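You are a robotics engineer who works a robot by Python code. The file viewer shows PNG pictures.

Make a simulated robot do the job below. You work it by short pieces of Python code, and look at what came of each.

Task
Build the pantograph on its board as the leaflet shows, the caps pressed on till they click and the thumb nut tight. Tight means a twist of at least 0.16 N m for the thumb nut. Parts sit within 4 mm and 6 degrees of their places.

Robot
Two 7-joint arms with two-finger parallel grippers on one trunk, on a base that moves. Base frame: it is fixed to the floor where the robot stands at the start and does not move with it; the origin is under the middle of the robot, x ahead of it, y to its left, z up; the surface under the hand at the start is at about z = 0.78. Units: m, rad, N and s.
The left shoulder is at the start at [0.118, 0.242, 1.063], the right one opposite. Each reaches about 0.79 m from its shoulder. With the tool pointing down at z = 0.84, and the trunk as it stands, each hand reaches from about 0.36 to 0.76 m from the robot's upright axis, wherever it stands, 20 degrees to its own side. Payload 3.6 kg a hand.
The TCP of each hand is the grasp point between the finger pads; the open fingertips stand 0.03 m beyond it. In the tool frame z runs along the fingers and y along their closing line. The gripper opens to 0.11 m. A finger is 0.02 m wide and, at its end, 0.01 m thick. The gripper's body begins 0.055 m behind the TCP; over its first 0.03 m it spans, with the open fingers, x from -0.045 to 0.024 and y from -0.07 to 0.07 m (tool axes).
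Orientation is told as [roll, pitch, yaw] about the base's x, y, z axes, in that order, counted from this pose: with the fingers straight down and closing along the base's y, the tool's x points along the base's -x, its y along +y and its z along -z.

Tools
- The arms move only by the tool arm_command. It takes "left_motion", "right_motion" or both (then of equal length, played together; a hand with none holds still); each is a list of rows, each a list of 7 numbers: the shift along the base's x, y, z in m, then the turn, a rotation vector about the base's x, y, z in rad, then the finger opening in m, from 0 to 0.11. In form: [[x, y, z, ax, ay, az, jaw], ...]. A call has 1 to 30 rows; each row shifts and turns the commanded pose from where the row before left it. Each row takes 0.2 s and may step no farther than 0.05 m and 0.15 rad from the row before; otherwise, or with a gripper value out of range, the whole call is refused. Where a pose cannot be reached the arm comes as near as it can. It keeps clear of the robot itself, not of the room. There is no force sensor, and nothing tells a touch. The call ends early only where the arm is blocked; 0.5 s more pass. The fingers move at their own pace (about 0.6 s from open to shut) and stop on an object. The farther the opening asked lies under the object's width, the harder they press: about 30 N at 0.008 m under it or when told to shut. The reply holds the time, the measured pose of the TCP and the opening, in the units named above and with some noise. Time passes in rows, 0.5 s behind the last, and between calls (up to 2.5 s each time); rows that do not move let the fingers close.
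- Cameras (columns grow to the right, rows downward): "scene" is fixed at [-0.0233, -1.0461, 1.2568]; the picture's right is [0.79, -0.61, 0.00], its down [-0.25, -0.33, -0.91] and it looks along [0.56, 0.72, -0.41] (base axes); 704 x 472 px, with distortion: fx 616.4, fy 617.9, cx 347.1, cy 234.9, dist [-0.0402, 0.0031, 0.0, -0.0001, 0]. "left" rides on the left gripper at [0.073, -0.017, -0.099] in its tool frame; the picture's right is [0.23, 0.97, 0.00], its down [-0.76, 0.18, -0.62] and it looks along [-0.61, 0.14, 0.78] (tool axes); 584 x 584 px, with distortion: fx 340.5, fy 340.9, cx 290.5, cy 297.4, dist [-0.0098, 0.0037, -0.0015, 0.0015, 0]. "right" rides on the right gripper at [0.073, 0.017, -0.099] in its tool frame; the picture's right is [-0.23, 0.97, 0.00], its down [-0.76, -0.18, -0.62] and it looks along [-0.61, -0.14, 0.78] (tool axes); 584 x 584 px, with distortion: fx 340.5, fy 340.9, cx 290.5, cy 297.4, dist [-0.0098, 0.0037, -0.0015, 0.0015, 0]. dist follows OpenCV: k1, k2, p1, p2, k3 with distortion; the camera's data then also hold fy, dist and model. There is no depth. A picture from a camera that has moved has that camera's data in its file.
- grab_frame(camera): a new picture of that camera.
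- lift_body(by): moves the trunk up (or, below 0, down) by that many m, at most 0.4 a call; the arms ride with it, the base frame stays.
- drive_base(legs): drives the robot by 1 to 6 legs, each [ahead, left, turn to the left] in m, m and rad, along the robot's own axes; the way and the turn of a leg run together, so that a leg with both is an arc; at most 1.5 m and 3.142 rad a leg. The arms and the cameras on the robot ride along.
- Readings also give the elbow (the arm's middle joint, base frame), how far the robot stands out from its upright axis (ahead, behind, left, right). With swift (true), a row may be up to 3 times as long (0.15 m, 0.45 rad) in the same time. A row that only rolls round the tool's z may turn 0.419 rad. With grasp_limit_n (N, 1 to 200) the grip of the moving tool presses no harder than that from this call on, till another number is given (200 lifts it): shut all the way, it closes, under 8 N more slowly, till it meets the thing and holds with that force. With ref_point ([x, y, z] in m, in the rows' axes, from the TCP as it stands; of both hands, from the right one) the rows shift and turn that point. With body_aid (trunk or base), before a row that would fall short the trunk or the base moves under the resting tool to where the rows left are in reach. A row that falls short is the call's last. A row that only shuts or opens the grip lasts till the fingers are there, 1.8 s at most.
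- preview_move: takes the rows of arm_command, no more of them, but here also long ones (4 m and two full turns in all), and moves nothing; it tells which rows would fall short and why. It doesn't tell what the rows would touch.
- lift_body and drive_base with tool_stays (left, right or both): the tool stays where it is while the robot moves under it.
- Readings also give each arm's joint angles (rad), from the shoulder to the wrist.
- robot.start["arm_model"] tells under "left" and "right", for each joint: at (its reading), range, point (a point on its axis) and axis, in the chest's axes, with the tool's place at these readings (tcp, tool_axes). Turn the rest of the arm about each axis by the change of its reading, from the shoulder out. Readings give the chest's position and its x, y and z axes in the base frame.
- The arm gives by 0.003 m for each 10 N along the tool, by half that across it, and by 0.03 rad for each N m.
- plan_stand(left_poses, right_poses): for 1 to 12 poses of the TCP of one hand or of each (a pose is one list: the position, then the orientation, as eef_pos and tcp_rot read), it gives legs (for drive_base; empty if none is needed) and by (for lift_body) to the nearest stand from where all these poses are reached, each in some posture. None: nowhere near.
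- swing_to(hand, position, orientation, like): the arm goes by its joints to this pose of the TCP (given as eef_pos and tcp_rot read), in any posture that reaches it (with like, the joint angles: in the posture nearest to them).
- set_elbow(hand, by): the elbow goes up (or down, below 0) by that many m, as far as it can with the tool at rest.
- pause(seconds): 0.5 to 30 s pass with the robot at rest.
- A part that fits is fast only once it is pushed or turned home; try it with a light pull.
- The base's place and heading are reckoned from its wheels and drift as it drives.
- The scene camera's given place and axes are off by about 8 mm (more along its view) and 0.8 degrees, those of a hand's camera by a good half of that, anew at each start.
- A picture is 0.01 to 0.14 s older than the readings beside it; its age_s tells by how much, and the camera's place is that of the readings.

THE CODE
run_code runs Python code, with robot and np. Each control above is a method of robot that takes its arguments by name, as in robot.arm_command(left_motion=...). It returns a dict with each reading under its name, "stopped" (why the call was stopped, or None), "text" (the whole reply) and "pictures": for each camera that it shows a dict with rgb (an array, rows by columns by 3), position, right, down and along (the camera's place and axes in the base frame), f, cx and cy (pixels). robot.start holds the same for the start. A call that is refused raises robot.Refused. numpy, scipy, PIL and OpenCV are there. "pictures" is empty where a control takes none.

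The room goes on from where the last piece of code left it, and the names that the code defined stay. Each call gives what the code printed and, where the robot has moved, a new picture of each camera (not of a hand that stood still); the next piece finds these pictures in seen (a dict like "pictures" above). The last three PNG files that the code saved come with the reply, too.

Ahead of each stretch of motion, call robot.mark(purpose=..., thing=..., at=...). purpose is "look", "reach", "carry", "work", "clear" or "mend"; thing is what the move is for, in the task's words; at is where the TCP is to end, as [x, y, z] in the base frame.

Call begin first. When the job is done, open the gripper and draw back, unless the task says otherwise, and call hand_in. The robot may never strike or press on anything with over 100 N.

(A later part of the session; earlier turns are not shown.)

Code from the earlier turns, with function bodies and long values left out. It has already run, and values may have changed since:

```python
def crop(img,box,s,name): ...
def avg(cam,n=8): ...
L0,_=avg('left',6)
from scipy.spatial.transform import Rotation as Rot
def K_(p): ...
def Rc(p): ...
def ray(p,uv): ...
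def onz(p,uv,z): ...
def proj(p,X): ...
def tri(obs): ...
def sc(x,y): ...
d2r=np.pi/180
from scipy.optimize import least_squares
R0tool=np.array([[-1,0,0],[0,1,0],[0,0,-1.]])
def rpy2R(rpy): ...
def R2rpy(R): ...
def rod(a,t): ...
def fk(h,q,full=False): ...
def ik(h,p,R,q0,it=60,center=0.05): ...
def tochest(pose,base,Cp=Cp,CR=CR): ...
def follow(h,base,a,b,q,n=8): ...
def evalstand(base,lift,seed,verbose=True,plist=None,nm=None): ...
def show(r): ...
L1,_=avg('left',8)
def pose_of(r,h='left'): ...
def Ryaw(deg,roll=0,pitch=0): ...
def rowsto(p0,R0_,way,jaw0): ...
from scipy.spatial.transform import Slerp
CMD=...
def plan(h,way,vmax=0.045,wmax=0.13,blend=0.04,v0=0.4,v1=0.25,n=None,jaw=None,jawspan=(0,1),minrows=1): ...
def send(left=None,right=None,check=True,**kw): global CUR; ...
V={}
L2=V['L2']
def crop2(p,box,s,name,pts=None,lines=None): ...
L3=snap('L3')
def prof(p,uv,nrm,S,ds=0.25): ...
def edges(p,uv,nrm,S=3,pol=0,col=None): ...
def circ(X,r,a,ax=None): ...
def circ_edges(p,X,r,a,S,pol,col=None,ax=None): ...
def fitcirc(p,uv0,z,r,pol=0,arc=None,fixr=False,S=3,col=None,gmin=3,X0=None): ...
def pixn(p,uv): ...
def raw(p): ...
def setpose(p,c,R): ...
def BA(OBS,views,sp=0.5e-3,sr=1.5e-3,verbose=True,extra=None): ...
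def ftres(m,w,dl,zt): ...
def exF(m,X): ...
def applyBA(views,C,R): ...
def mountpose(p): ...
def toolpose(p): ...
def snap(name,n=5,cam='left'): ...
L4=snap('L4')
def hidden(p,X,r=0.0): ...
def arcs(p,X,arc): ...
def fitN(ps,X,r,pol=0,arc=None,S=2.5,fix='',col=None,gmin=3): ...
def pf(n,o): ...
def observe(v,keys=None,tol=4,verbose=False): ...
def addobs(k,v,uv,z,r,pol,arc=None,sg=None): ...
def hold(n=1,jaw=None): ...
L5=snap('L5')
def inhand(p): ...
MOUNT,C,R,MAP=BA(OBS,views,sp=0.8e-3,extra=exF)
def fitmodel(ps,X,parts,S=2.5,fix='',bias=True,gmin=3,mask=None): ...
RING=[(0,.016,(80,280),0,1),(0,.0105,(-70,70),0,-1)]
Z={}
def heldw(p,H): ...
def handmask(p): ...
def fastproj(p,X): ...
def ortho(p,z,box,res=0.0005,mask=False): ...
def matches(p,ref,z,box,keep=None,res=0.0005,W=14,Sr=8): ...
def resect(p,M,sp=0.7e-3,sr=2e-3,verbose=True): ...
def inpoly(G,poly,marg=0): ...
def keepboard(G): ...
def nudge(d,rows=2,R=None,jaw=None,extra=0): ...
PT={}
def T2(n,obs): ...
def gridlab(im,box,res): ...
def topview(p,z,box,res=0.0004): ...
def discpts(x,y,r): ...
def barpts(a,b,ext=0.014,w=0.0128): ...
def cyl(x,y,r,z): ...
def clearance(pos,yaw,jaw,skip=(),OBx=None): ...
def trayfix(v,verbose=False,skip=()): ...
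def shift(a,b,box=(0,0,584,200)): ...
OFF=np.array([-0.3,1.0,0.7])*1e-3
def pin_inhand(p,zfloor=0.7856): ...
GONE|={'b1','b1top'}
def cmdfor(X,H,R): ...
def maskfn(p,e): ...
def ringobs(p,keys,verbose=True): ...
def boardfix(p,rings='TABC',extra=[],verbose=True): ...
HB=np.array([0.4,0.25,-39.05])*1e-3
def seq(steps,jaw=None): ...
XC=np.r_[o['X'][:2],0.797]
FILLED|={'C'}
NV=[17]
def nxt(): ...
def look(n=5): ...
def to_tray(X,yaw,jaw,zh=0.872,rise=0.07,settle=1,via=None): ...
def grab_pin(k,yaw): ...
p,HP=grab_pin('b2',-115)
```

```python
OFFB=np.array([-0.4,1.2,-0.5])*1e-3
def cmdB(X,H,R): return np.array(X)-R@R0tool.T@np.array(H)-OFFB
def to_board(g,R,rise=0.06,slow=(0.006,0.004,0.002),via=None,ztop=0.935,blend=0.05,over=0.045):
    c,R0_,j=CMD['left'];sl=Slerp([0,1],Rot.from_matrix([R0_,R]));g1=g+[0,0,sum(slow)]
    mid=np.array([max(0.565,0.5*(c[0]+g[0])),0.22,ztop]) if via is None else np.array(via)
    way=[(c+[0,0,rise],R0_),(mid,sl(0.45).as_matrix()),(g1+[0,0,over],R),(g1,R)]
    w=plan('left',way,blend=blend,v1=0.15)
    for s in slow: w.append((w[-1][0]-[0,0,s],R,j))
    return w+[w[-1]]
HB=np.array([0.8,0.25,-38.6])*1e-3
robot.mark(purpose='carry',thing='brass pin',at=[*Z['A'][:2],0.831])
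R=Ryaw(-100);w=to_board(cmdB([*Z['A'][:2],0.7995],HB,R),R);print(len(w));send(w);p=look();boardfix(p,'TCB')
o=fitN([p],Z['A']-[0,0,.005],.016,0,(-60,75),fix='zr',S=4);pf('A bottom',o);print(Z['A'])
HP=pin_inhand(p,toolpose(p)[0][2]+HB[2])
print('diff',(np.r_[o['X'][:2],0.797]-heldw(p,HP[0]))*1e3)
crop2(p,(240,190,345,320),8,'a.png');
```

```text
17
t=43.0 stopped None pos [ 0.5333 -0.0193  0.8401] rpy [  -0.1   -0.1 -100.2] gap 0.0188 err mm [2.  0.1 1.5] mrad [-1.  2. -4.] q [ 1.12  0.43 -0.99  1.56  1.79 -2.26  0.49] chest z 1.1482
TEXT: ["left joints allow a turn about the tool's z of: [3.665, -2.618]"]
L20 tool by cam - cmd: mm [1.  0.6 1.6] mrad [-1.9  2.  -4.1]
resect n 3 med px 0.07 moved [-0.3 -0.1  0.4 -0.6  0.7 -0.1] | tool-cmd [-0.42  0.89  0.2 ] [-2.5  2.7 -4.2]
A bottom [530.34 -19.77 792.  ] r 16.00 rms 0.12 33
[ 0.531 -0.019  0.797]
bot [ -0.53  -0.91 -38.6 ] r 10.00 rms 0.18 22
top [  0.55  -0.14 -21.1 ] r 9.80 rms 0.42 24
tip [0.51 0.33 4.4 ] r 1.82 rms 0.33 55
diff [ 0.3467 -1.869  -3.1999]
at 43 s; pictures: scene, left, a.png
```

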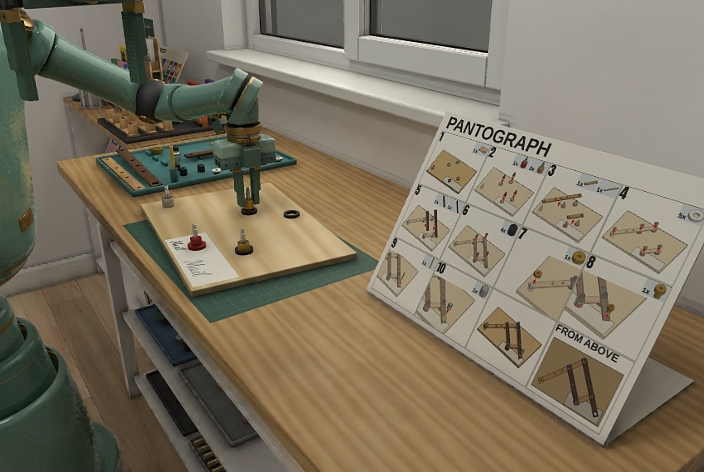

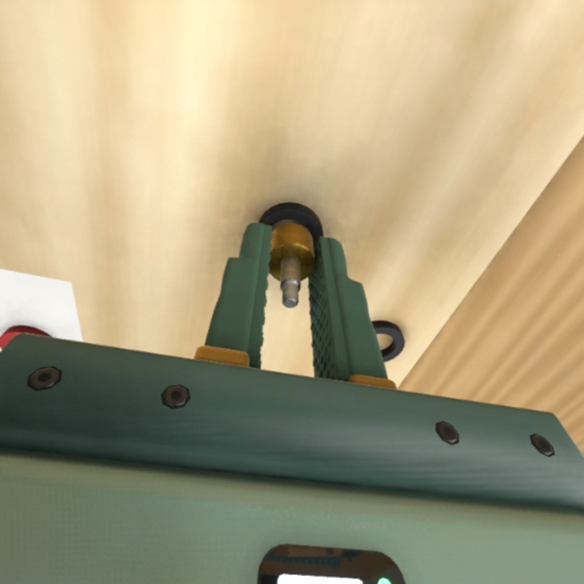

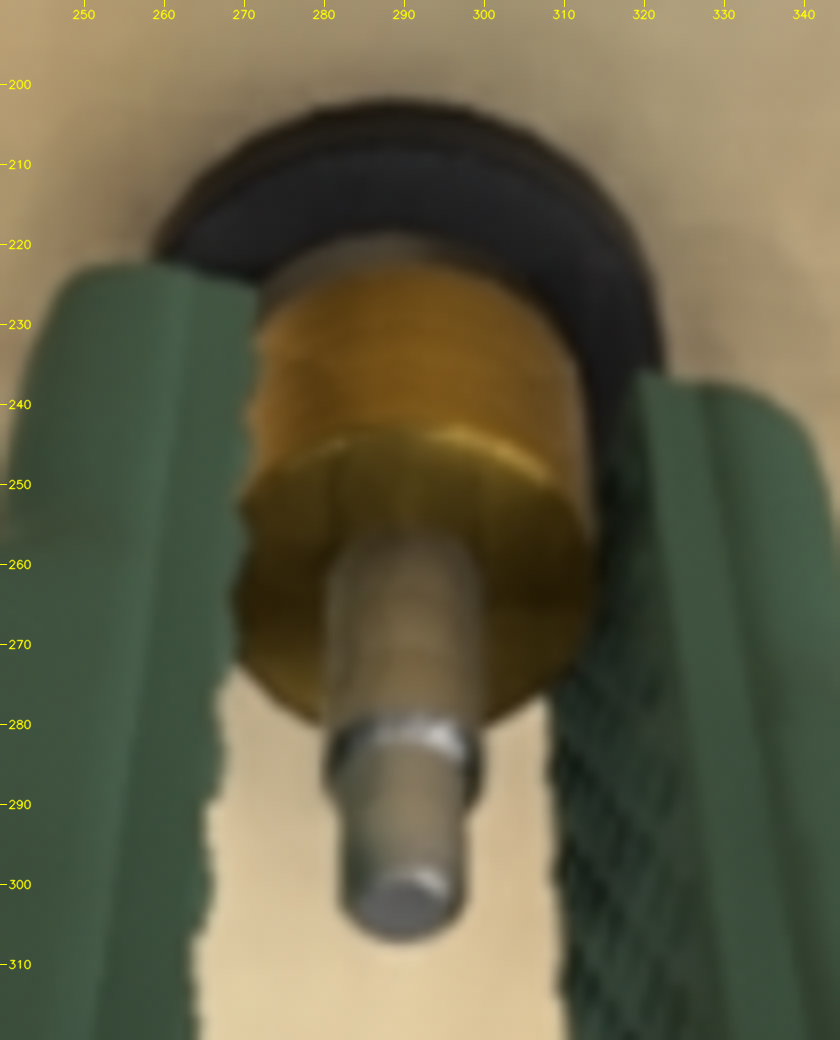

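```python
HB=np.array([0.9,0.25,-38.6])*1e-3
def ringdiff(p,k,H):
    o=fitN([p],Z[k]-[0,0,.005],.016,0,(-60,75),fix='zr',S=3);d=np.r_[o['X'][:2],0.797]-heldw(p,H);print('ring',k,'rms %.2f'%o['rms'],'diff mm',np.round(d*1e3,2));return d
d=ringdiff(p,'A',HB);p0=p
send(seq([[d[0],d[1],d[2]+0.0015],[0,0,-0.0015],[0,0,-0.0015],[0,0,0]]));p=look()
def relfix(p,ref,z,box,keep=None,**kw):
    t,Rt=toolpose(p);tr,_=toolpose(ref)
    return resect(p,matches(p,ref,z,box,keep),**kw)
boardfix(p,'B');d=ringdiff(p,'A',HB);print('in-hand shift',shift(p0,p,(275,285,305,312)))
crop2(p,(240,190,345,320),8,'a.png');
```

```text
ring A rms 0.12 diff mm [-0.54 -0.25 -3.2 ]
t=44.1 stopped None pos [ 0.5303 -0.0195  0.8355] rpy [  -0.1   -0.1 -100.2] gap 0.0188 err mm [-0.5  0.1  1.6] mrad [-1.  1. -3.] q [ 1.11  0.42 -0.99  1.56  1.78 -2.25  0.48] chest z 1.1482
TEXT: ["left joints allow a turn about the tool's z of: [3.491, -2.618]"]
L21 tool by cam - cmd: mm [-0.1  1.4  2. ] mrad [-1.2  2.8 -2.9]
resect n 3 med px 0.08 moved [-0.  -0.7  0.7 -1.4  0.6  0.6] | tool-cmd [-0.39  0.43  0.63] [-2.6  3.4 -2.3]
ring A rms 0.09 diff mm [-0.12  0.53  1.07]
in-hand shift [-0.0195  0.0066]
at 44 s; pictures: scene, left, a.png
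```

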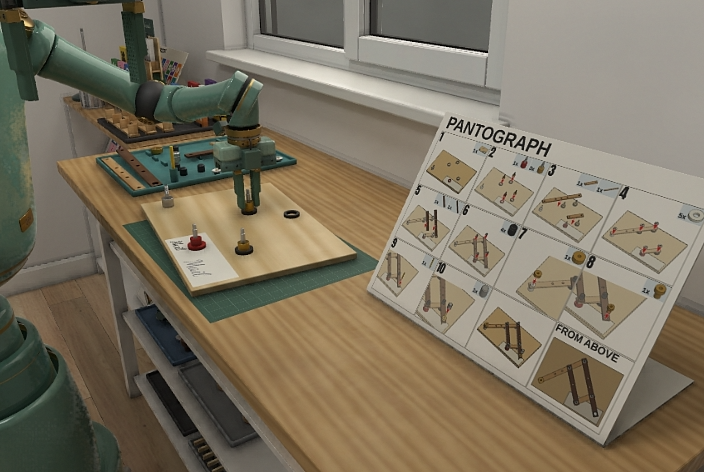

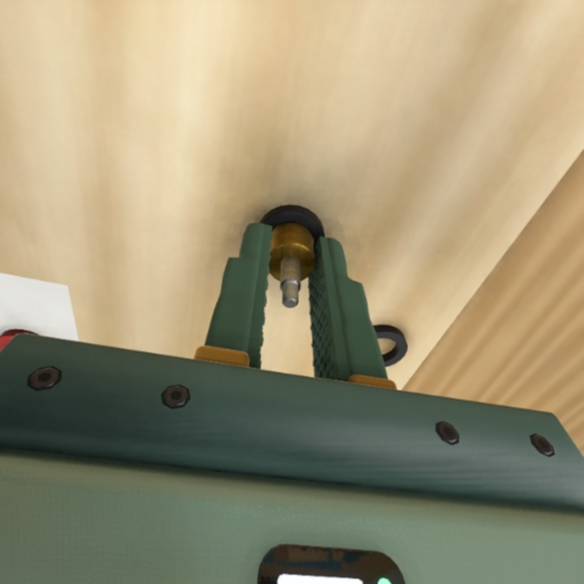

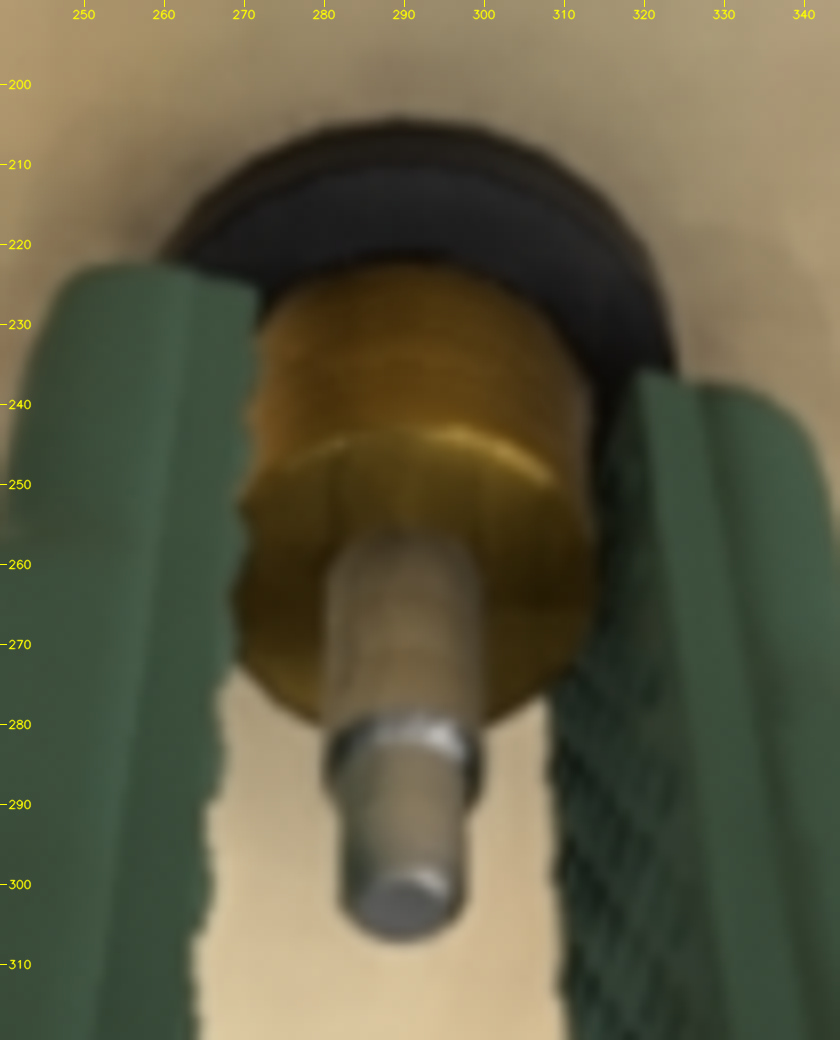

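```python
send(seq([[0,0.0002,-0.0015],[0,0,-0.0022],[0,0,0]]));p=look();boardfix(p,'B');d=ringdiff(p,'A',HB);sh=shift(p0,p,(275,285,305,312));print('in-hand shift',sh)
crop2(p,(240,190,345,320),8,'a.png');
```

```text
t=45.5 stopped None pos [ 0.53   -0.019   0.8324] rpy [  -0.1   -0.3 -100.2] gap 0.0188 err mm [-0.8  0.4  2.2] mrad [-5.  2. -4.] q [ 1.1   0.42 -0.99  1.56  1.76 -2.24  0.48] chest z 1.1482
TEXT: ["left joints allow a turn about the tool's z of: [3.491, -2.618]"]
L22 tool by cam - cmd: mm [-0.7  1.2  0.9] mrad [-1.   1.1 -1.2]
resect n 3 med px 0.05 moved [-0.5 -0.5  0.9 -1.3  1.2 -0. ] | tool-cmd [-1.09  0.66  0.54] [-2.2  2.3 -1.3]
ring A rms 0.11 diff mm [0.37 0.24 4.86]
in-hand shift [0.0195 0.0794]
at 45 s; pictures: scene, left, a.png
```

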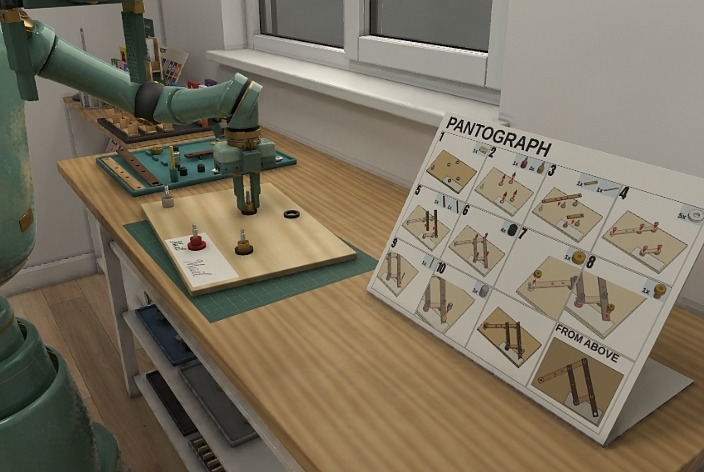

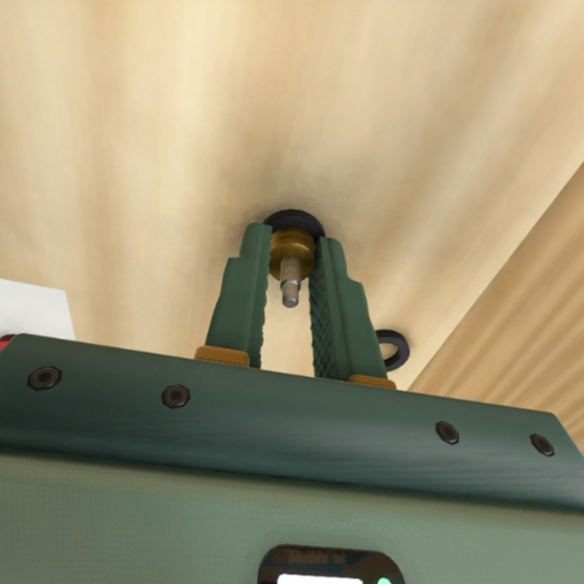

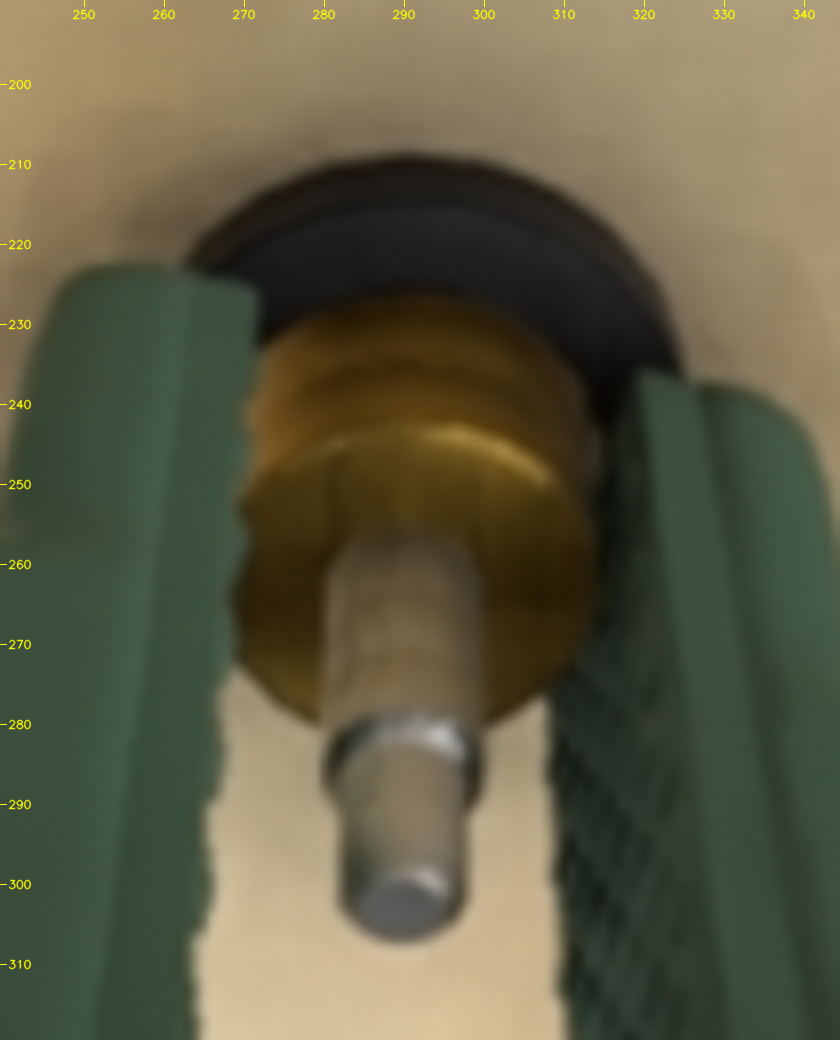

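```python
FILLED|={'A'}
robot.mark(purpose='clear',thing='brass pin',at=[*Z['A'][:2],0.89])
send(hold(1,0.034));p=look();boardfix(p,'B');pf('top',fitN([p],Z['A']+[0,0,.0125],.0099,0,(-140,140),fix='z'));pf('ring',fitN([p],Z['A']-[0,0,.005],.016,0,(-80,80),fix='zr'))
robot.mark(purpose='reach',thing='brass pin',at=[*PT['b3'][:2],0.8245])
send(to_tray(PT['b3'],-70,0.034))
p,HP=grab_pin('b3',-70)
crop2(p,(230,200,350,320),8,'a.png');crop2(V['L%d'%(NV[0]-1)],(0,0,584,420),2.5,'b.png');
```

```text
t=46.0 stopped None pos [ 0.53   -0.018   0.8325] rpy [  -0.1   -0.2 -100.2] gap 0.0337 err mm [-0.8  1.4  2.3] mrad [-3.  2. -4.] q [ 1.1   0.42 -0.99  1.56  1.76 -2.24  0.48] chest z 1.1482
TEXT: ["left joints allow a turn about the tool's z of: [3.491, -2.618]"]
L23 tool by cam - cmd: mm [-1.2  1.5  1.4] mrad [-0.8  1.3 -1.4]
resect n 3 med px 0.06 moved [-0.8 -0.1  0.9 -0.8  1.5 -0.5] | tool-cmd [-1.59  1.12  0.62] [-1.7  2.8 -1.9]
top [530.08 -19.   809.5 ] r 9.99 rms 0.26 63
ring [530.22 -19.5  792.  ] r 16.00 rms 0.17 36
t=49.1 stopped None pos [0.7192 0.3386 0.8747] rpy [  0.   -0.1 -70.3] gap 0.0337 err mm [0.1 2.  3.4] mrad [-1. -0. -5.] q [ 0.98  1.06 -0.61  1.23  1.86 -2.06 -0.03] chest z 1.1486
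TEXT: ["left joints allow a turn about the tool's z of: [2.967, -2.967]"]
L24 tool by cam - cmd: mm [-0.4  0.6  0.7] mrad [-0.5 -0.8 -6.4]
['sdb', 'sleeve', 'w1', 'w2', 'w5']
resect n 5 med px 0.09 moved [0.1 1.2 1.  0.1 1.1 2.5] | tool-cmd [-0.2   1.91  1.61] [-0.4  0.3 -3.9]
b3 [718.27 337.55 803.  ] r 9.78 rms 0.39 61
t=51.2 stopped None pos [0.7167 0.3379 0.8274] rpy [  0.   -0.1 -70.3] gap 0.0187 err mm [-1.9  1.3  3.6] mrad [-1. -0. -5.] q [ 0.91  1.02 -0.6   1.17  1.74 -1.93 -0.13] chest z 1.1486
TEXT: ["left joints allow a turn about the tool's z of: [2.793, -3.142]"]
L25 tool by cam - cmd: mm [-1.5  1.2  1.4] mrad [ 0.4  0.4 -5.5]
['sdb', 'sleeve', 'w2', 'w3']
resect n 4 med px 0.07 moved [ 0.5 -0.2 -0.1 -0.1 -0.4  2. ] | tool-cmd [-0.87  1.16  1.3 ] [ 0.3 -0.  -3.5]
bot [  0.98   0.34 -39.5 ] r 10.00 rms 0.21 31
top [  0.7    0.15 -22.  ] r 9.80 rms 0.24 38
tip [1.1 0.4 3.5] r 1.86 rms 0.22 60
at 51 s; pictures: scene, left, a.png, b.png
```

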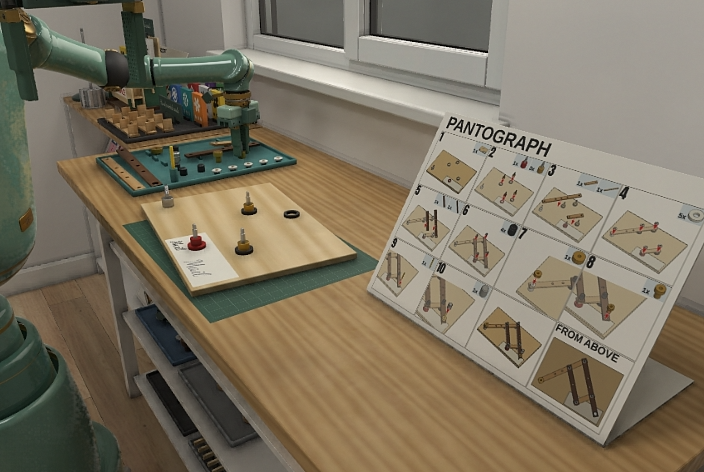

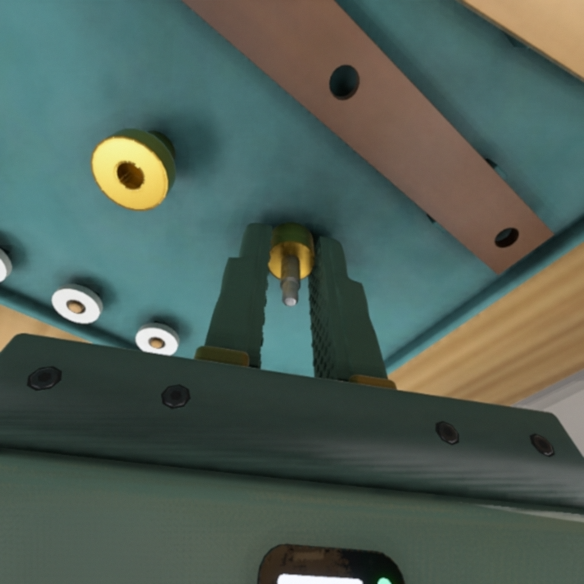

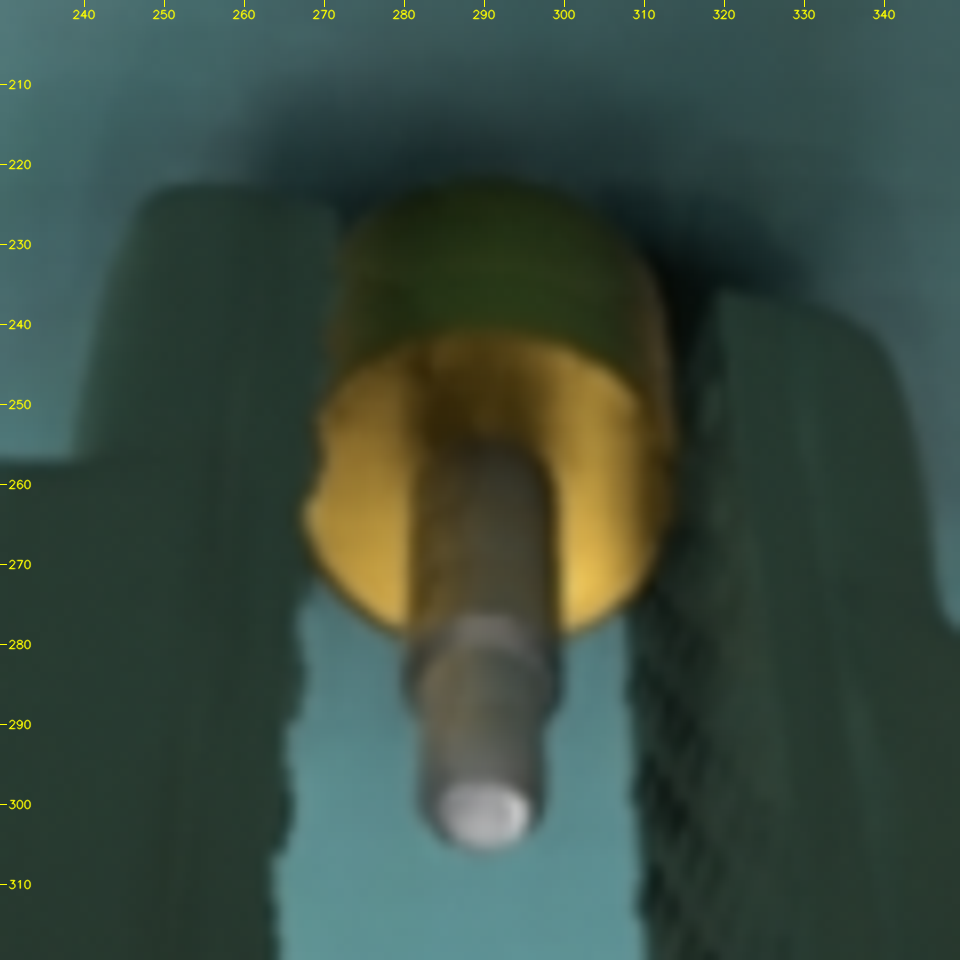

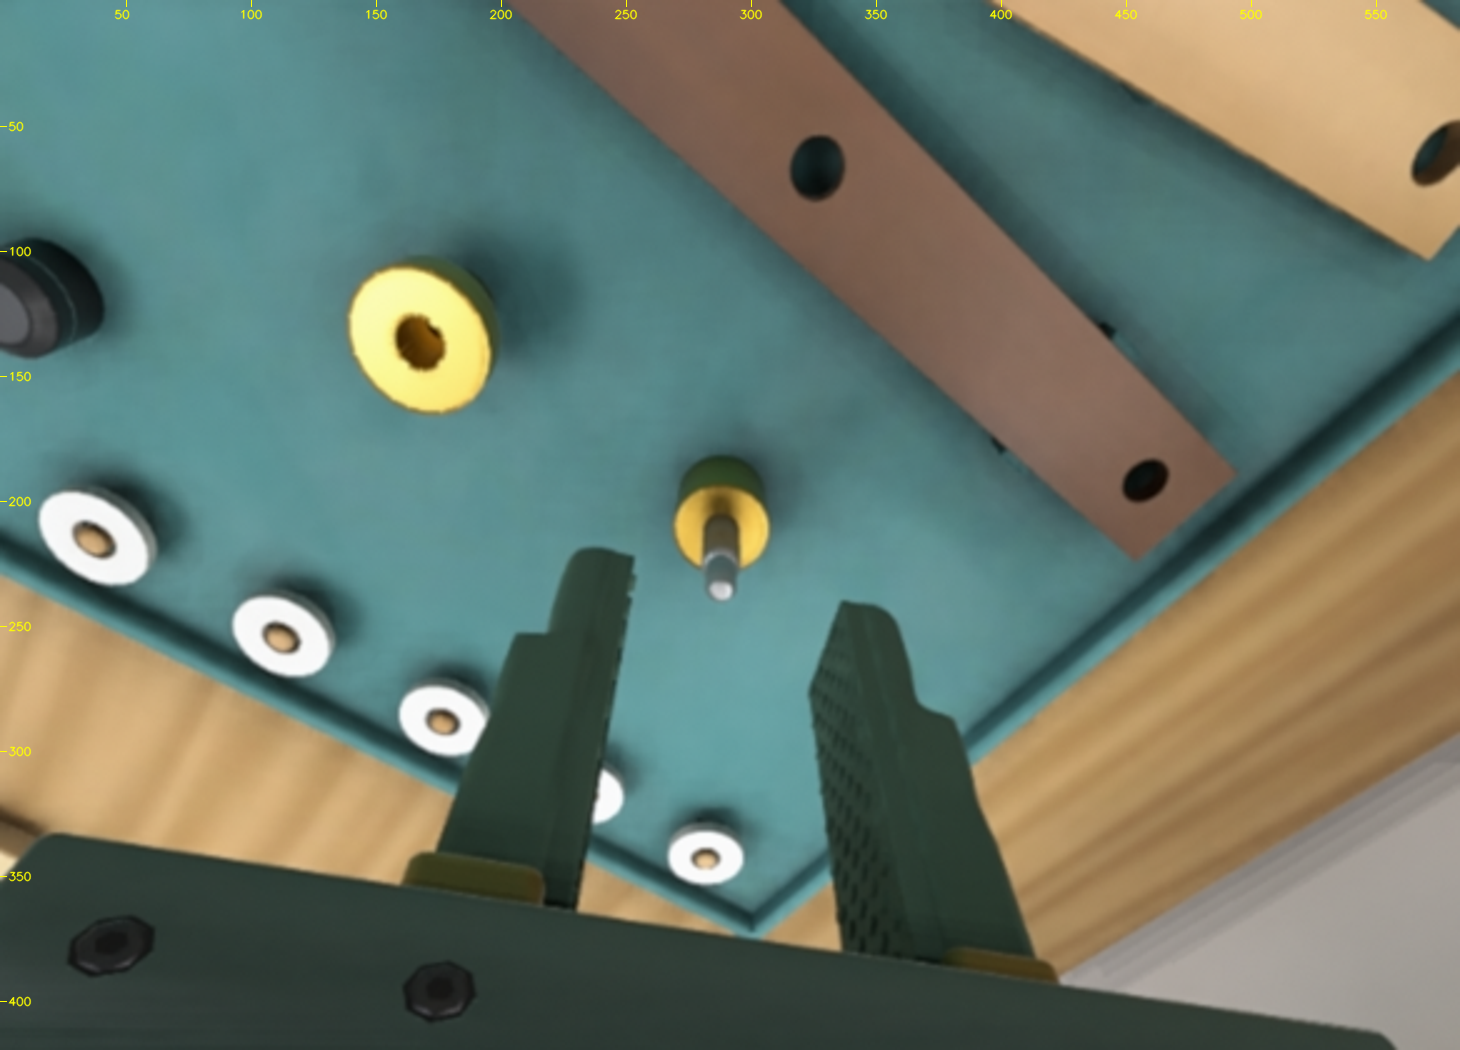

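```python
OFFB=np.array([-0.6,1.0,0.2])*1e-3
HB=np.array([0.9,0.3,-39.5])*1e-3
robot.mark(purpose='carry',thing='brass pin',at=[*Z['B'][:2],0.831])
R=Ryaw(-60);w=to_board(cmdB([*Z['B'][:2],0.7995],HB,R),R,via=[0.67,0.17,0.92]);print(len(w));send(w);p=look();p0=p
def cmdpose(p,off):
    t,Rt=toolpose(p);tc_=0.2*(t+off-OFF)+0.8*(p['cmd'][0]+off);setpose(p,p['position']+tc_-t,Rc(p))
try: boardfix(p,'A')
except Exception as ex: print('no fix',ex)
d=ringdiff(p,'B',HB)
crop2(p,(240,190,345,320),8,'a.png');
```

```text
18
t=54.8 stopped None pos [ 0.5861 -0.0872  0.8421] rpy [ -0.1  -0.1 -60.1] gap 0.0187 err mm [-0.7  0.9  3.3] mrad [-3.  1. -2.] q [ 1.3   0.19 -1.05  1.03  1.66 -2.05  0.86] chest z 1.1484
TEXT: ["left joints allow a turn about the tool's z of: [3.84, -2.094]"]
L26 tool by cam - cmd: mm [-0.7  0.5  1.2] mrad [-2.6 -0.1 -2.7]
resect n 4 med px 0.25 moved [-1.  -0.1  1.1  0.   0.8 -0.6] | tool-cmd [-1.83  0.72  1.35] [-2.6  0.7 -3.3]
ring B rms 0.09 diff mm [ 0.01 -0.49 -3.65]
at 55 s; pictures: scene, left, a.png
```

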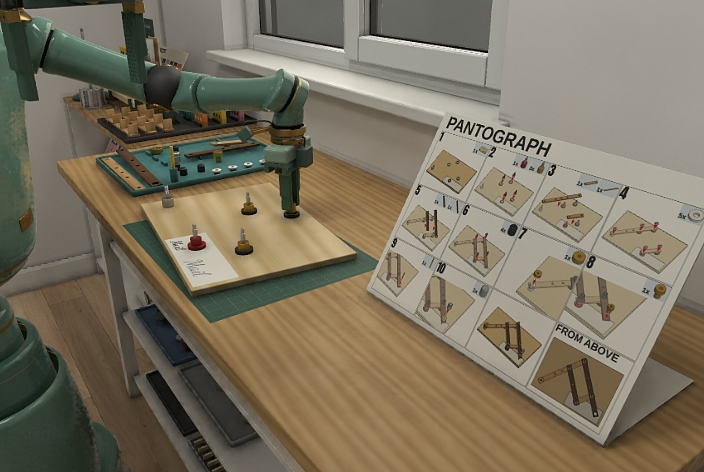

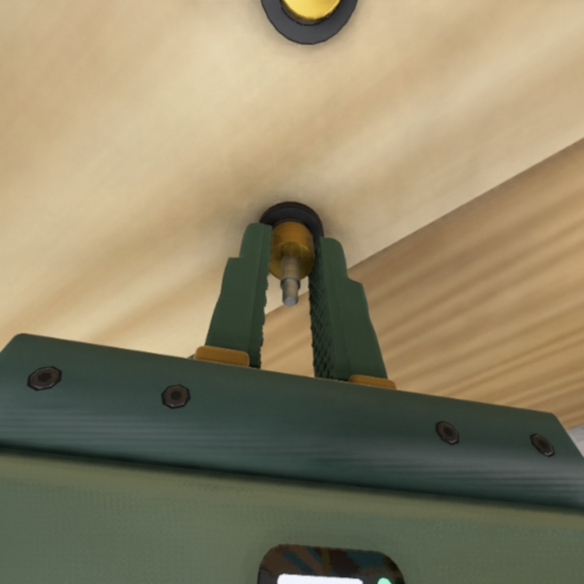

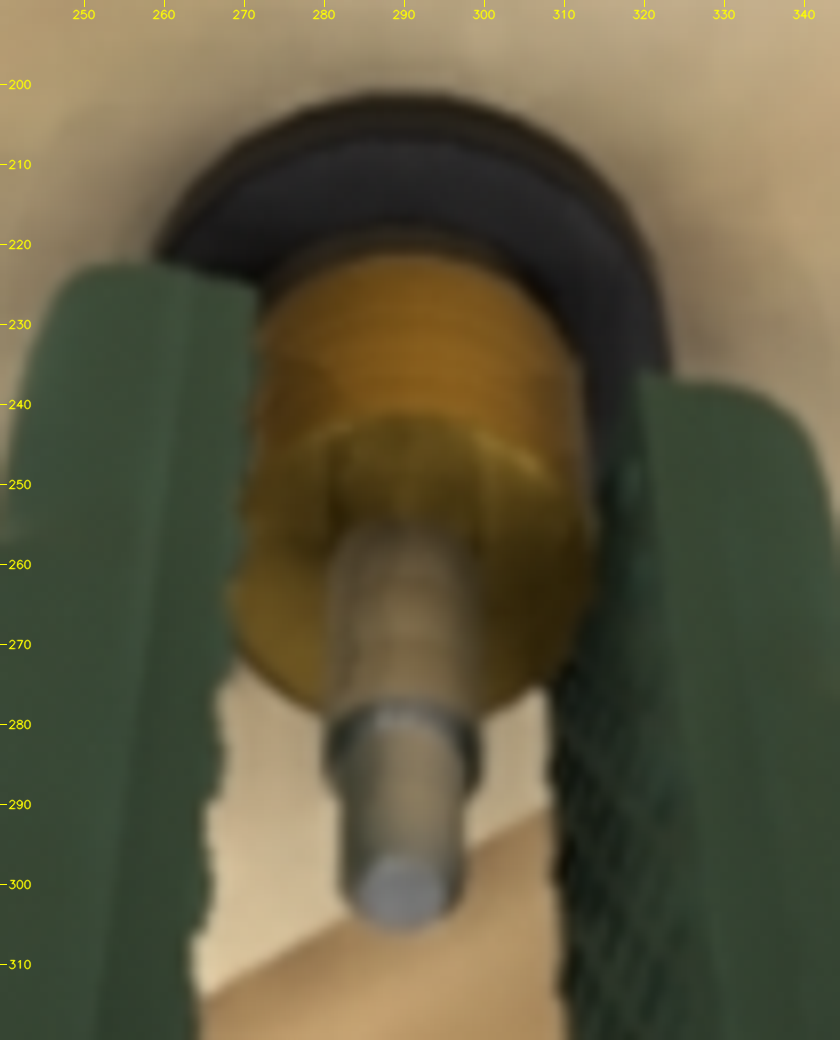

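```python
def ABfix(p):
    a=fitmodel([p],Z['A'],[(0,.016,(100,260),0,1)],fix='z',S=4,bias=False,mask=maskfn);b=fitN([p],Z['B']-[0,0,.005],.016,0,(-60,75),fix='zr',S=3)
    print('A rms %.2f'%a['rms'],a['n'],'AB',np.linalg.norm((a['X']-b['X'])[:2]))
    resect(p,[(Z['A'],proj(p,a['X']),0.1),(Z['B']-[0,0,.005],proj(p,b['X']),0.1)])
ABfix(p);d=ringdiff(p,'B',HB)
send(seq([[d[0],d[1],d[2]+0.0015],[0,0,-0.0015],[0,0,-0.0015],[0,0,0]]));p=look();ABfix(p);d=ringdiff(p,'B',HB);sh=shift(p0,p,(275,285,305,312));print('in-hand shift',sh)
crop2(p,(240,190,345,320),8,'a.png');
```

```text
A rms 0.00 1 AB 0.09281570560087095
resect n 2 med px 0.01 moved [ 0.4 -3.7 -5.7 -0.6 -0.3 37.5] | tool-cmd [ 1.82 -0.93 -5.26] [-3.2 -0.5 34.9]
ring B rms 0.32 diff mm [-1.8   1.58  2.96]
t=55.8 stopped None pos [ 0.5845 -0.0859  0.8423] rpy [ -0.1  -0.1 -60.1] gap 0.0187 err mm [-0.5  0.6  2. ] mrad [-3.  1. -2.] q [ 1.3   0.2  -1.06  1.05  1.67 -2.05  0.88] chest z 1.1484
TEXT: ["left joints allow a turn about the tool's z of: [3.84, -2.094]"]
L27 tool by cam - cmd: mm [-1.   0.1  0.5] mrad [-2.8 -0.8 -0.5]
A rms 0.12 4 AB 0.08904999679113261
resect n 2 med px 0.02 moved [ 0.2  0.5 -0.7  0.8 -0.1  8.9] | tool-cmd [-0.32  1.08 -0.21] [-2.  -1.   8.4]
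ring B rms 0.17 diff mm [ 1.54 -1.67 -3.56]
in-hand shift [0.0767 1.0358]
at 56 s; pictures: scene, a.png
```

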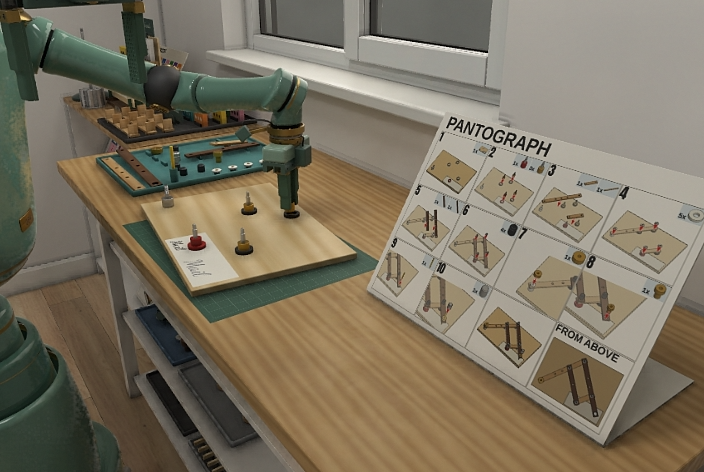

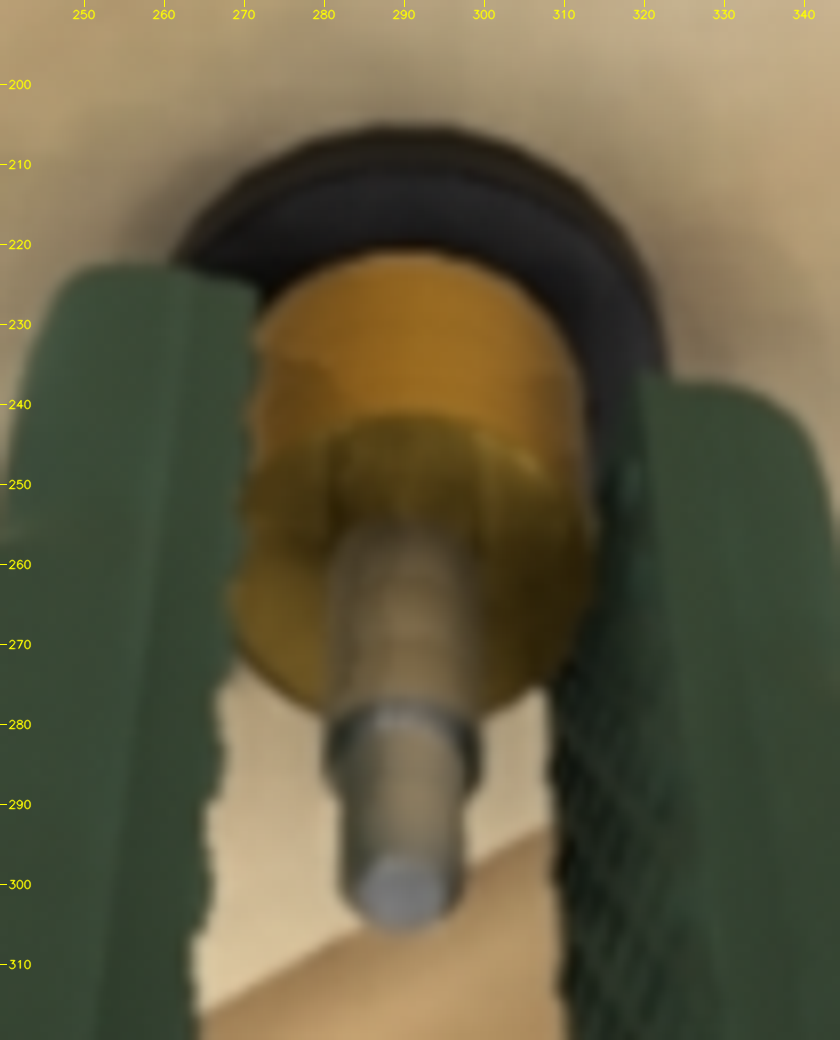

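```python
def ringobs(p,keys,verbose=True,S=3):
    M=[]
    for k in keys:
        uv=proj(p,Z[k])
        if not(-40<uv[0]<624 and -40<uv[1]<400): continue
        parts=RING if k not in FILLED else [(0,.016,(92,268),0,1),(-.005,.016,(-88,88),0,1)]
        d=p['position']-Z[k]
        if k in FILLED and np.linalg.norm(d[:2])/d[2]>0.3: parts=parts[1:]
        try: o=fitmodel([p],Z[k],parts,fix='z',S=S,bias=False,mask=maskfn)
        except Exception as ex: continue
        ok=o['n']>22 and o['rms']<0.3 and np.linalg.norm(o['X']-Z[k])<0.003
        if verbose: print('  ring',k,np.round((o['X']-Z[k])*1e3,2),'rms %.2f'%o['rms'],o['n'],ok)
        if ok: M.append((Z[k],proj(p,o['X']),0.15))
    return M
def ABfix(p):
    setpose(p,*p['prior']) if 'prior' in p else cmdpose(p,OFFB)
    M=ringobs(p,'A',S=4);b=fitN([p],Z['B']-[0,0,.005],.016,0,(-60,75),fix='zr',S=3)
    assert len(M)==1 and b['rms']<0.25
    resect(p,M+[(Z['B']-[0,0,.005],proj(p,b['X']),0.1)])
ABfix(p0);ringdiff(p0,'B',HB)
del p['prior'];mountpose(p);ABfix(p);d=ringdiff(p,'B',HB)
```

```text
ring A [-0.33 -0.5   0.  ] rms 0.27 35 True
resect n 2 med px 0.01 moved [ 0.3  0.4  0.1  0.4 -0.4 -0.2] | tool-cmd [-0.41  1.32  0.47] [-2.2 -0.4 -2.9]
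ring B rms 0.14 diff mm [-0.22 -0.22 -2.77]
  ring A [-0.5  -0.88  0.  ] rms 0.27 40 True
resect n 2 med px 0.05 moved [ 0.4  0.8  0.3  0.6 -0.4 -4.2] | tool-cmd [-0.55  1.42  0.41] [-2.2 -1.2 -4.7]
ring B rms 0.15 diff mm [ 1.7  -1.88 -4.17]
at 56 s; pictures: none, as the robot has not moved
```

```python
send(seq([[d[0],d[1],d[2]+0.0018],[0,0,-0.0018],[0,0,-0.0015],[0,0,0]]));p=look();ABfix(p);d=ringdiff(p,'B',HB);sh=shift(p0,p,(282,285,298,308));print('in-hand shift',sh)
crop2(p,(240,190,345,320),8,'a.png');
```

```text
t=56.9 stopped None pos [ 0.5866 -0.0882  0.8367] rpy [ -0.1  -0.1 -60.1] gap 0.0187 err mm [-0.1  0.2  2.1] mrad [-3.  1. -2.] q [ 1.3   0.18 -1.06  1.02  1.64 -2.03  0.85] chest z 1.1483
TEXT: ["left joints allow a turn about the tool's z of: [3.84, -2.094]"]
L28 tool by cam - cmd: mm [-0.1 -0.1  1.1] mrad [-4.9  0.5 -0.8]
  ring A [-0.55 -0.59  0.  ] rms 0.28 33 True
resect n 2 med px 0.02 moved [ 0.5  0.5 -0.2  0.6 -0.3 -1.3] | tool-cmd [-0.12  1.28  0.09] [-4.2  0.2 -2.1]
ring B rms 0.14 diff mm [-0.35  0.17  1.81]
in-hand shift [-0.0529 -0.124 ]
at 57 s; pictures: scene, left, a.png
```

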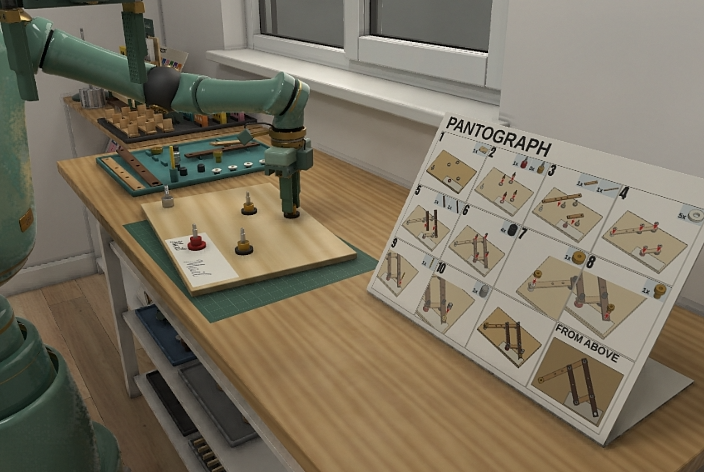

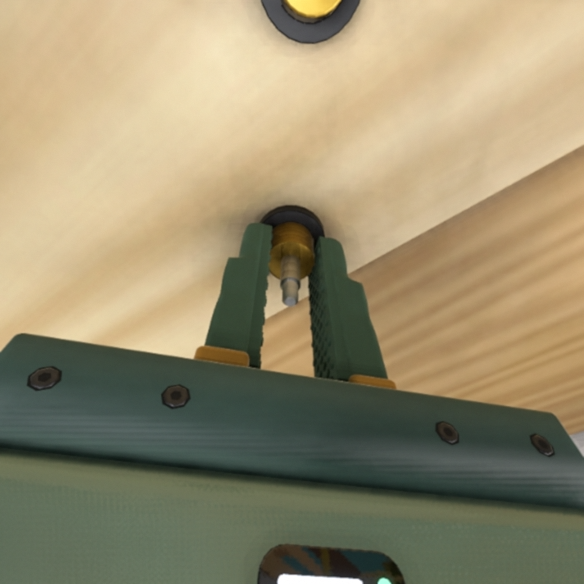

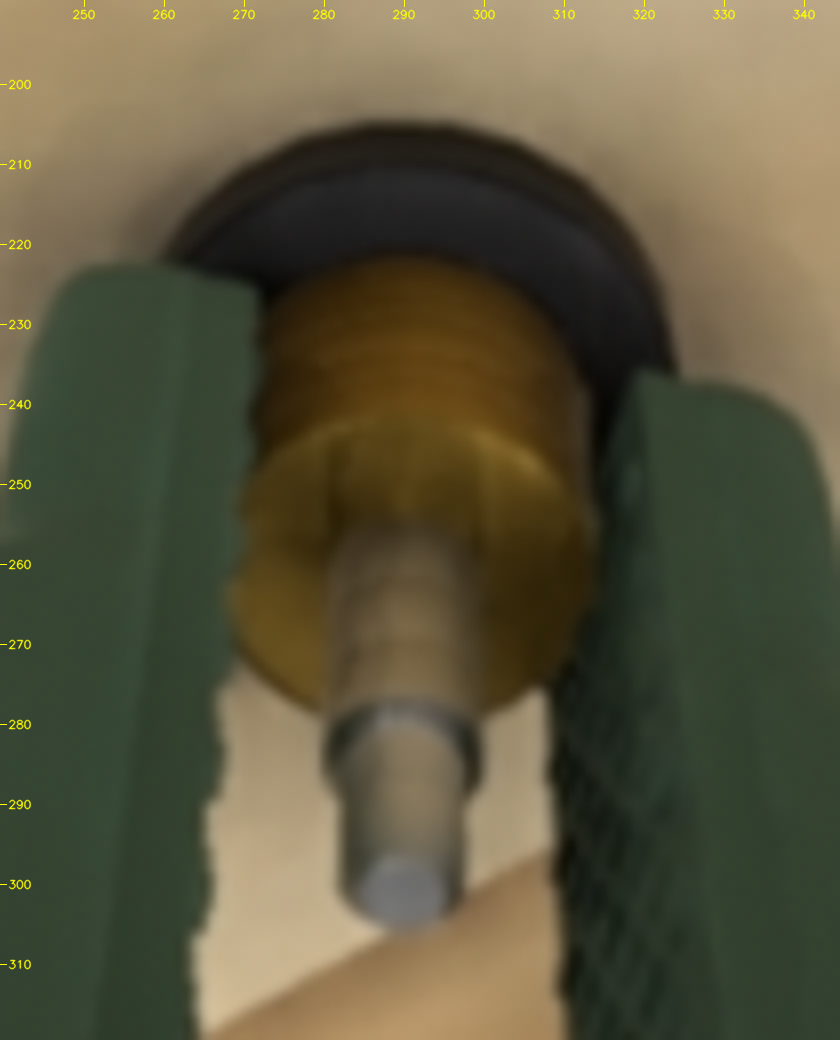

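```python
send(seq([[0,0,-0.0015],[0,0,-0.0015],[0,0,0]]));p=look();ABfix(p);d=ringdiff(p,'B',HB)
assert d[2]>0.004
FILLED|={'B'}
robot.mark(purpose='clear',thing='brass pin',at=[*Z['B'][:2],0.89])
send(hold(1,0.034));p=look();ABfix(p);pf('top',fitN([p],Z['B']+[0,0,.0125],.0099,0,(-140,140),fix='z'));pf('ring',fitN([p],Z['B']-[0,0,.005],.016,0,(-80,80),fix='zr'))
PITCH=0.04442
BARS={'sl':dict(h=[-1,1],n=1),'sd':dict(h=[-2,0,2],n=2),'ll':dict(h=[-3,-1,0,1,3],n=3),'ld':dict(h=[-3,-1,0,1,3],n=3,big=-3)}
BW=[0.0127,0.014,0.0045,0.008]
def barmodel(k,dims=None):
    w,ext,rh,rb=dims if dims is not None else BW;B=BARS[k];L=B['n']*PITCH+ext;P_=[];N=[];T=[]
    for s in np.arange(-B['n']*PITCH-0.011,B['n']*PITCH+0.0111,0.002):
        for sg in(-1,1): P_.append([s,sg*w,0]);N.append([0,sg,0]);T.append(0)
    for t in np.linspace(-0.01,0.01,11):
        for sg in(-1,1): P_.append([sg*L,t,0]);N.append([sg,0,0]);T.append(1)
    for hh in B['h']:
        big=B.get('big')==hh;r=rb if big else rh
        for a in np.linspace(0,2*np.pi,28,endpoint=False): P_.append([hh*PITCH+r*np.cos(a),r*np.sin(a),0]);N.append([-np.cos(a),-np.sin(a),0]);T.append(3 if big else 2)
    return np.array(P_),np.array(N,float),np.array(T)
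def occluded(p,X,marg=0.0012):
    if 'H' in p and p['H']: c=p['position'];Q=X
    else:
        t,Rt=toolpose(p);RH=Rt@R0tool.T;c=RH.T@(p['position']-t);Q=(X-t)@RH
    g=p['read']['left_finger_gap']/2 if 'read' in p else .055
    out=np.zeros(len(X),bool)
    for z in np.linspace(0.055,-0.031,44):
        s=(z-c[2])/(Q[:,2]-c[2]);P_=c+(Q-c)*s[:,None]
        out|=(s<=1.0)&(np.abs(P_[:,0])<(0.0102 if z<-0.012 else 0.012)+marg)&(np.abs(P_[:,1])>g-marg*0.6)&(np.abs(P_[:,1])<g+(0.0115 if z<-0.012 else 0.019)+marg)
    u,v=fastproj(p,X);out|=(u<4)|(u>579)|(v<4)|(v>326+u*0.142)
    return out
def fitbar(ps,k,c,R,S=(4,2,1.25),dims=False,fix=(),extra_mask=None,prior=None,gmin=4):
    c=np.array(c,float);R=R.copy();dm=np.array(BW)
    for it,s in enumerate(S):
        P_,N,T=barmodel(k,dm);E=[]
        for p in ps:
            X=c+P_@R.T;vis=~occluded(p,X)
            if extra_mask is not None: vis&=~extra_mask(p,X,P_,T)
            if vis.sum()<3: continue
            tg=np.cross(N,[0,0,1.])@R.T;uv=np.stack(fastproj(p,X),1);t2=np.stack(fastproj(p,X+tg*1e-4),1)-uv
            n=np.c_[t2[:,1],-t2[:,0]];n/=np.linalg.norm(n,axis=1,keepdims=True)+1e-12
            n*=np.sign(np.sum(n*(np.stack(fastproj(p,X+N@R.T*1e-4),1)-uv),1))[:,None]
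            i=np.where(vis)[0];e,g,ok=edges(p,uv[i],n[i],s,-1,col=[0.9,0.3,0.1]);ok&=g>gmin
            E.append((p,i[ok],e[ok],n[i][ok]))
        free=[i for i in range(6) if i not in fix]+([6,7,8,9] if dims else [])+[10]
        def f(y):
            x=np.zeros(11);x[free]=y;Pm=barmodel(k,dm+x[6:10]*1e-3)[0] if dims else P_
            X=c+x[:3]*1e-3+Pm@(R@Rot.from_rotvec(x[3:6]*1e-3).as_matrix()).T
            out=[np.sum((np.stack(fastproj(p,X[i]),1)-e)*n,1)+x[10] for p,i,e,n in E]+[x[6:10]*0.05,[x[10]*3]]
            if prior is not None: out.append(prior(c+x[:3]*1e-3,R@Rot.from_rotvec(x[3:6]*1e-3).as_matrix()))
            return np.concatenate(out)
        o=least_squares(f,np.zeros(len(free)),loss='cauchy',f_scale=0.3 if it else 1.0);x=np.zeros(11);x[free]=o.x
        c=c+x[:3]*1e-3;R=R@Rot.from_rotvec(x[3:6]*1e-3).as_matrix();dm=dm+x[6:10]*1e-3
    rms=float(np.median(np.abs(o.fun))*1.48)
    print(k,'c',np.round(c*1e3,2),'roll,pitch,yaw',np.round(Rot.from_matrix(R).as_euler('xyz')/d2r,2),'rms %.2f'%rms,'n',sum(len(e[1]) for e in E),'bias %.2f'%x[10],np.round(dm*1e3,2) if dims else '')
    return dict(c=c,R=R,rms=rms,E=E,dims=dm)
def barinit(a,b):
    u=(b-a)/np.linalg.norm(b-a);n=np.cross([0,0,1],u);n/=np.linalg.norm(n);return np.c_[u,n,np.cross(u,n)]
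BP={}
BP['sd']=fitbar([L2,L3,L4,V['L18'],V['L24'],V['L25']],'sd',MAP['sdb'],barinit(MAP['sda'],MAP['sdb']),dims=True)
BP['sl']=fitbar([L1,L2,L3,L4,L5,V['L24']],'sl',(MAP['sla']+MAP['slb'])/2,barinit(MAP['sla'],MAP['slb']),dims=True)
BP['ll']=fitbar([L0,L1,L2,V['L11'],V['L12'],V['L18']],'ll',MAP['ll2'],barinit(MAP['ll0'],MAP['ll3']),dims=True)
BP['ld']=fitbar([L0,L1,L2,V['L11'],V['L12'],V['L18']],'ld',MAP['ld2'],barinit(MAP['ld0'],MAP['ld3']),dims=True)
```

```text
t=57.5 stopped None pos [ 0.5865 -0.0877  0.8335] rpy [ -0.1  -0.2 -60.1] gap 0.0187 err mm [-0.2  0.7  1.9] mrad [-4. -0. -2.] q [ 1.29  0.18 -1.06  1.02  1.64 -2.02  0.84] chest z 1.1483
TEXT: ["left joints allow a turn about the tool's z of: [3.84, -2.094]"]
L29 tool by cam - cmd: mm [0.4 1.1 1.5] mrad [-4.4 -2.2 -1.4]
  ring A [-0.15 -0.54  0.  ] rms 0.24 34 True
resect n 2 med px 0.02 moved [ 0.1  0.5  0.2  0.4 -0.1 -1. ] | tool-cmd [-0.37  1.48  0.49] [-4.  -2.3 -2.4]
ring B rms 0.09 diff mm [-0.22 -0.01  4.42]
t=58.1 stopped None pos [ 0.5857 -0.0866  0.833 ] rpy [ -0.1  -0.1 -60.1] gap 0.0338 err mm [-1.   1.8  1.4] mrad [-3.  1. -2.] q [ 1.29  0.18 -1.06  1.02  1.64 -2.02  0.84] chest z 1.1484
TEXT: ["left joints allow a turn about the tool's z of: [3.84, -2.094]"]
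L30 tool by cam - cmd: mm [-0.1  1.6  1.6] mrad [-3.8 -2.  -1.3]
  ring A [ 0.21 -1.01  0.  ] rms 0.29 35 True
resect n 2 med px 0.04 moved [-0.2  0.9  0.1  0.8  0.4 -3.1] | tool-cmd [-0.97  1.92  0.37] [-3.  -1.6 -4.3]
top [587.31 -87.8  809.5 ] r 9.97 rms 0.18 68
ring [586.9  -87.78 792.  ] r 16.00 rms 0.12 34
sd c [697.64 399.34 799.61] roll,pitch,yaw [ 5.24 -0.28 -3.87] rms 0.28 n 922 bias 0.10 [12.55 14.13  4.52  8.  ]
sl c [743.22 450.36 800.5 ] roll,pitch,yaw [ 2.71  8.37 11.68] rms 0.18 n 799 bias 0.21 [12.36 13.89  4.6   8.  ]
ll c [424.37 402.21 791.75] roll,pitch,yaw [ 0.1   0.05 86.1 ] rms 0.09 n 1360 bias 0.26 [12.38 13.92  4.64  8.  ]
ld c [464.8  401.26 800.54] roll,pitch,yaw [-3.34 -3.14 85.46] rms 0.22 n 1839 bias 0.21 [12.29 13.84  4.71  7.91]
at 58 s; pictures: scene, left
```

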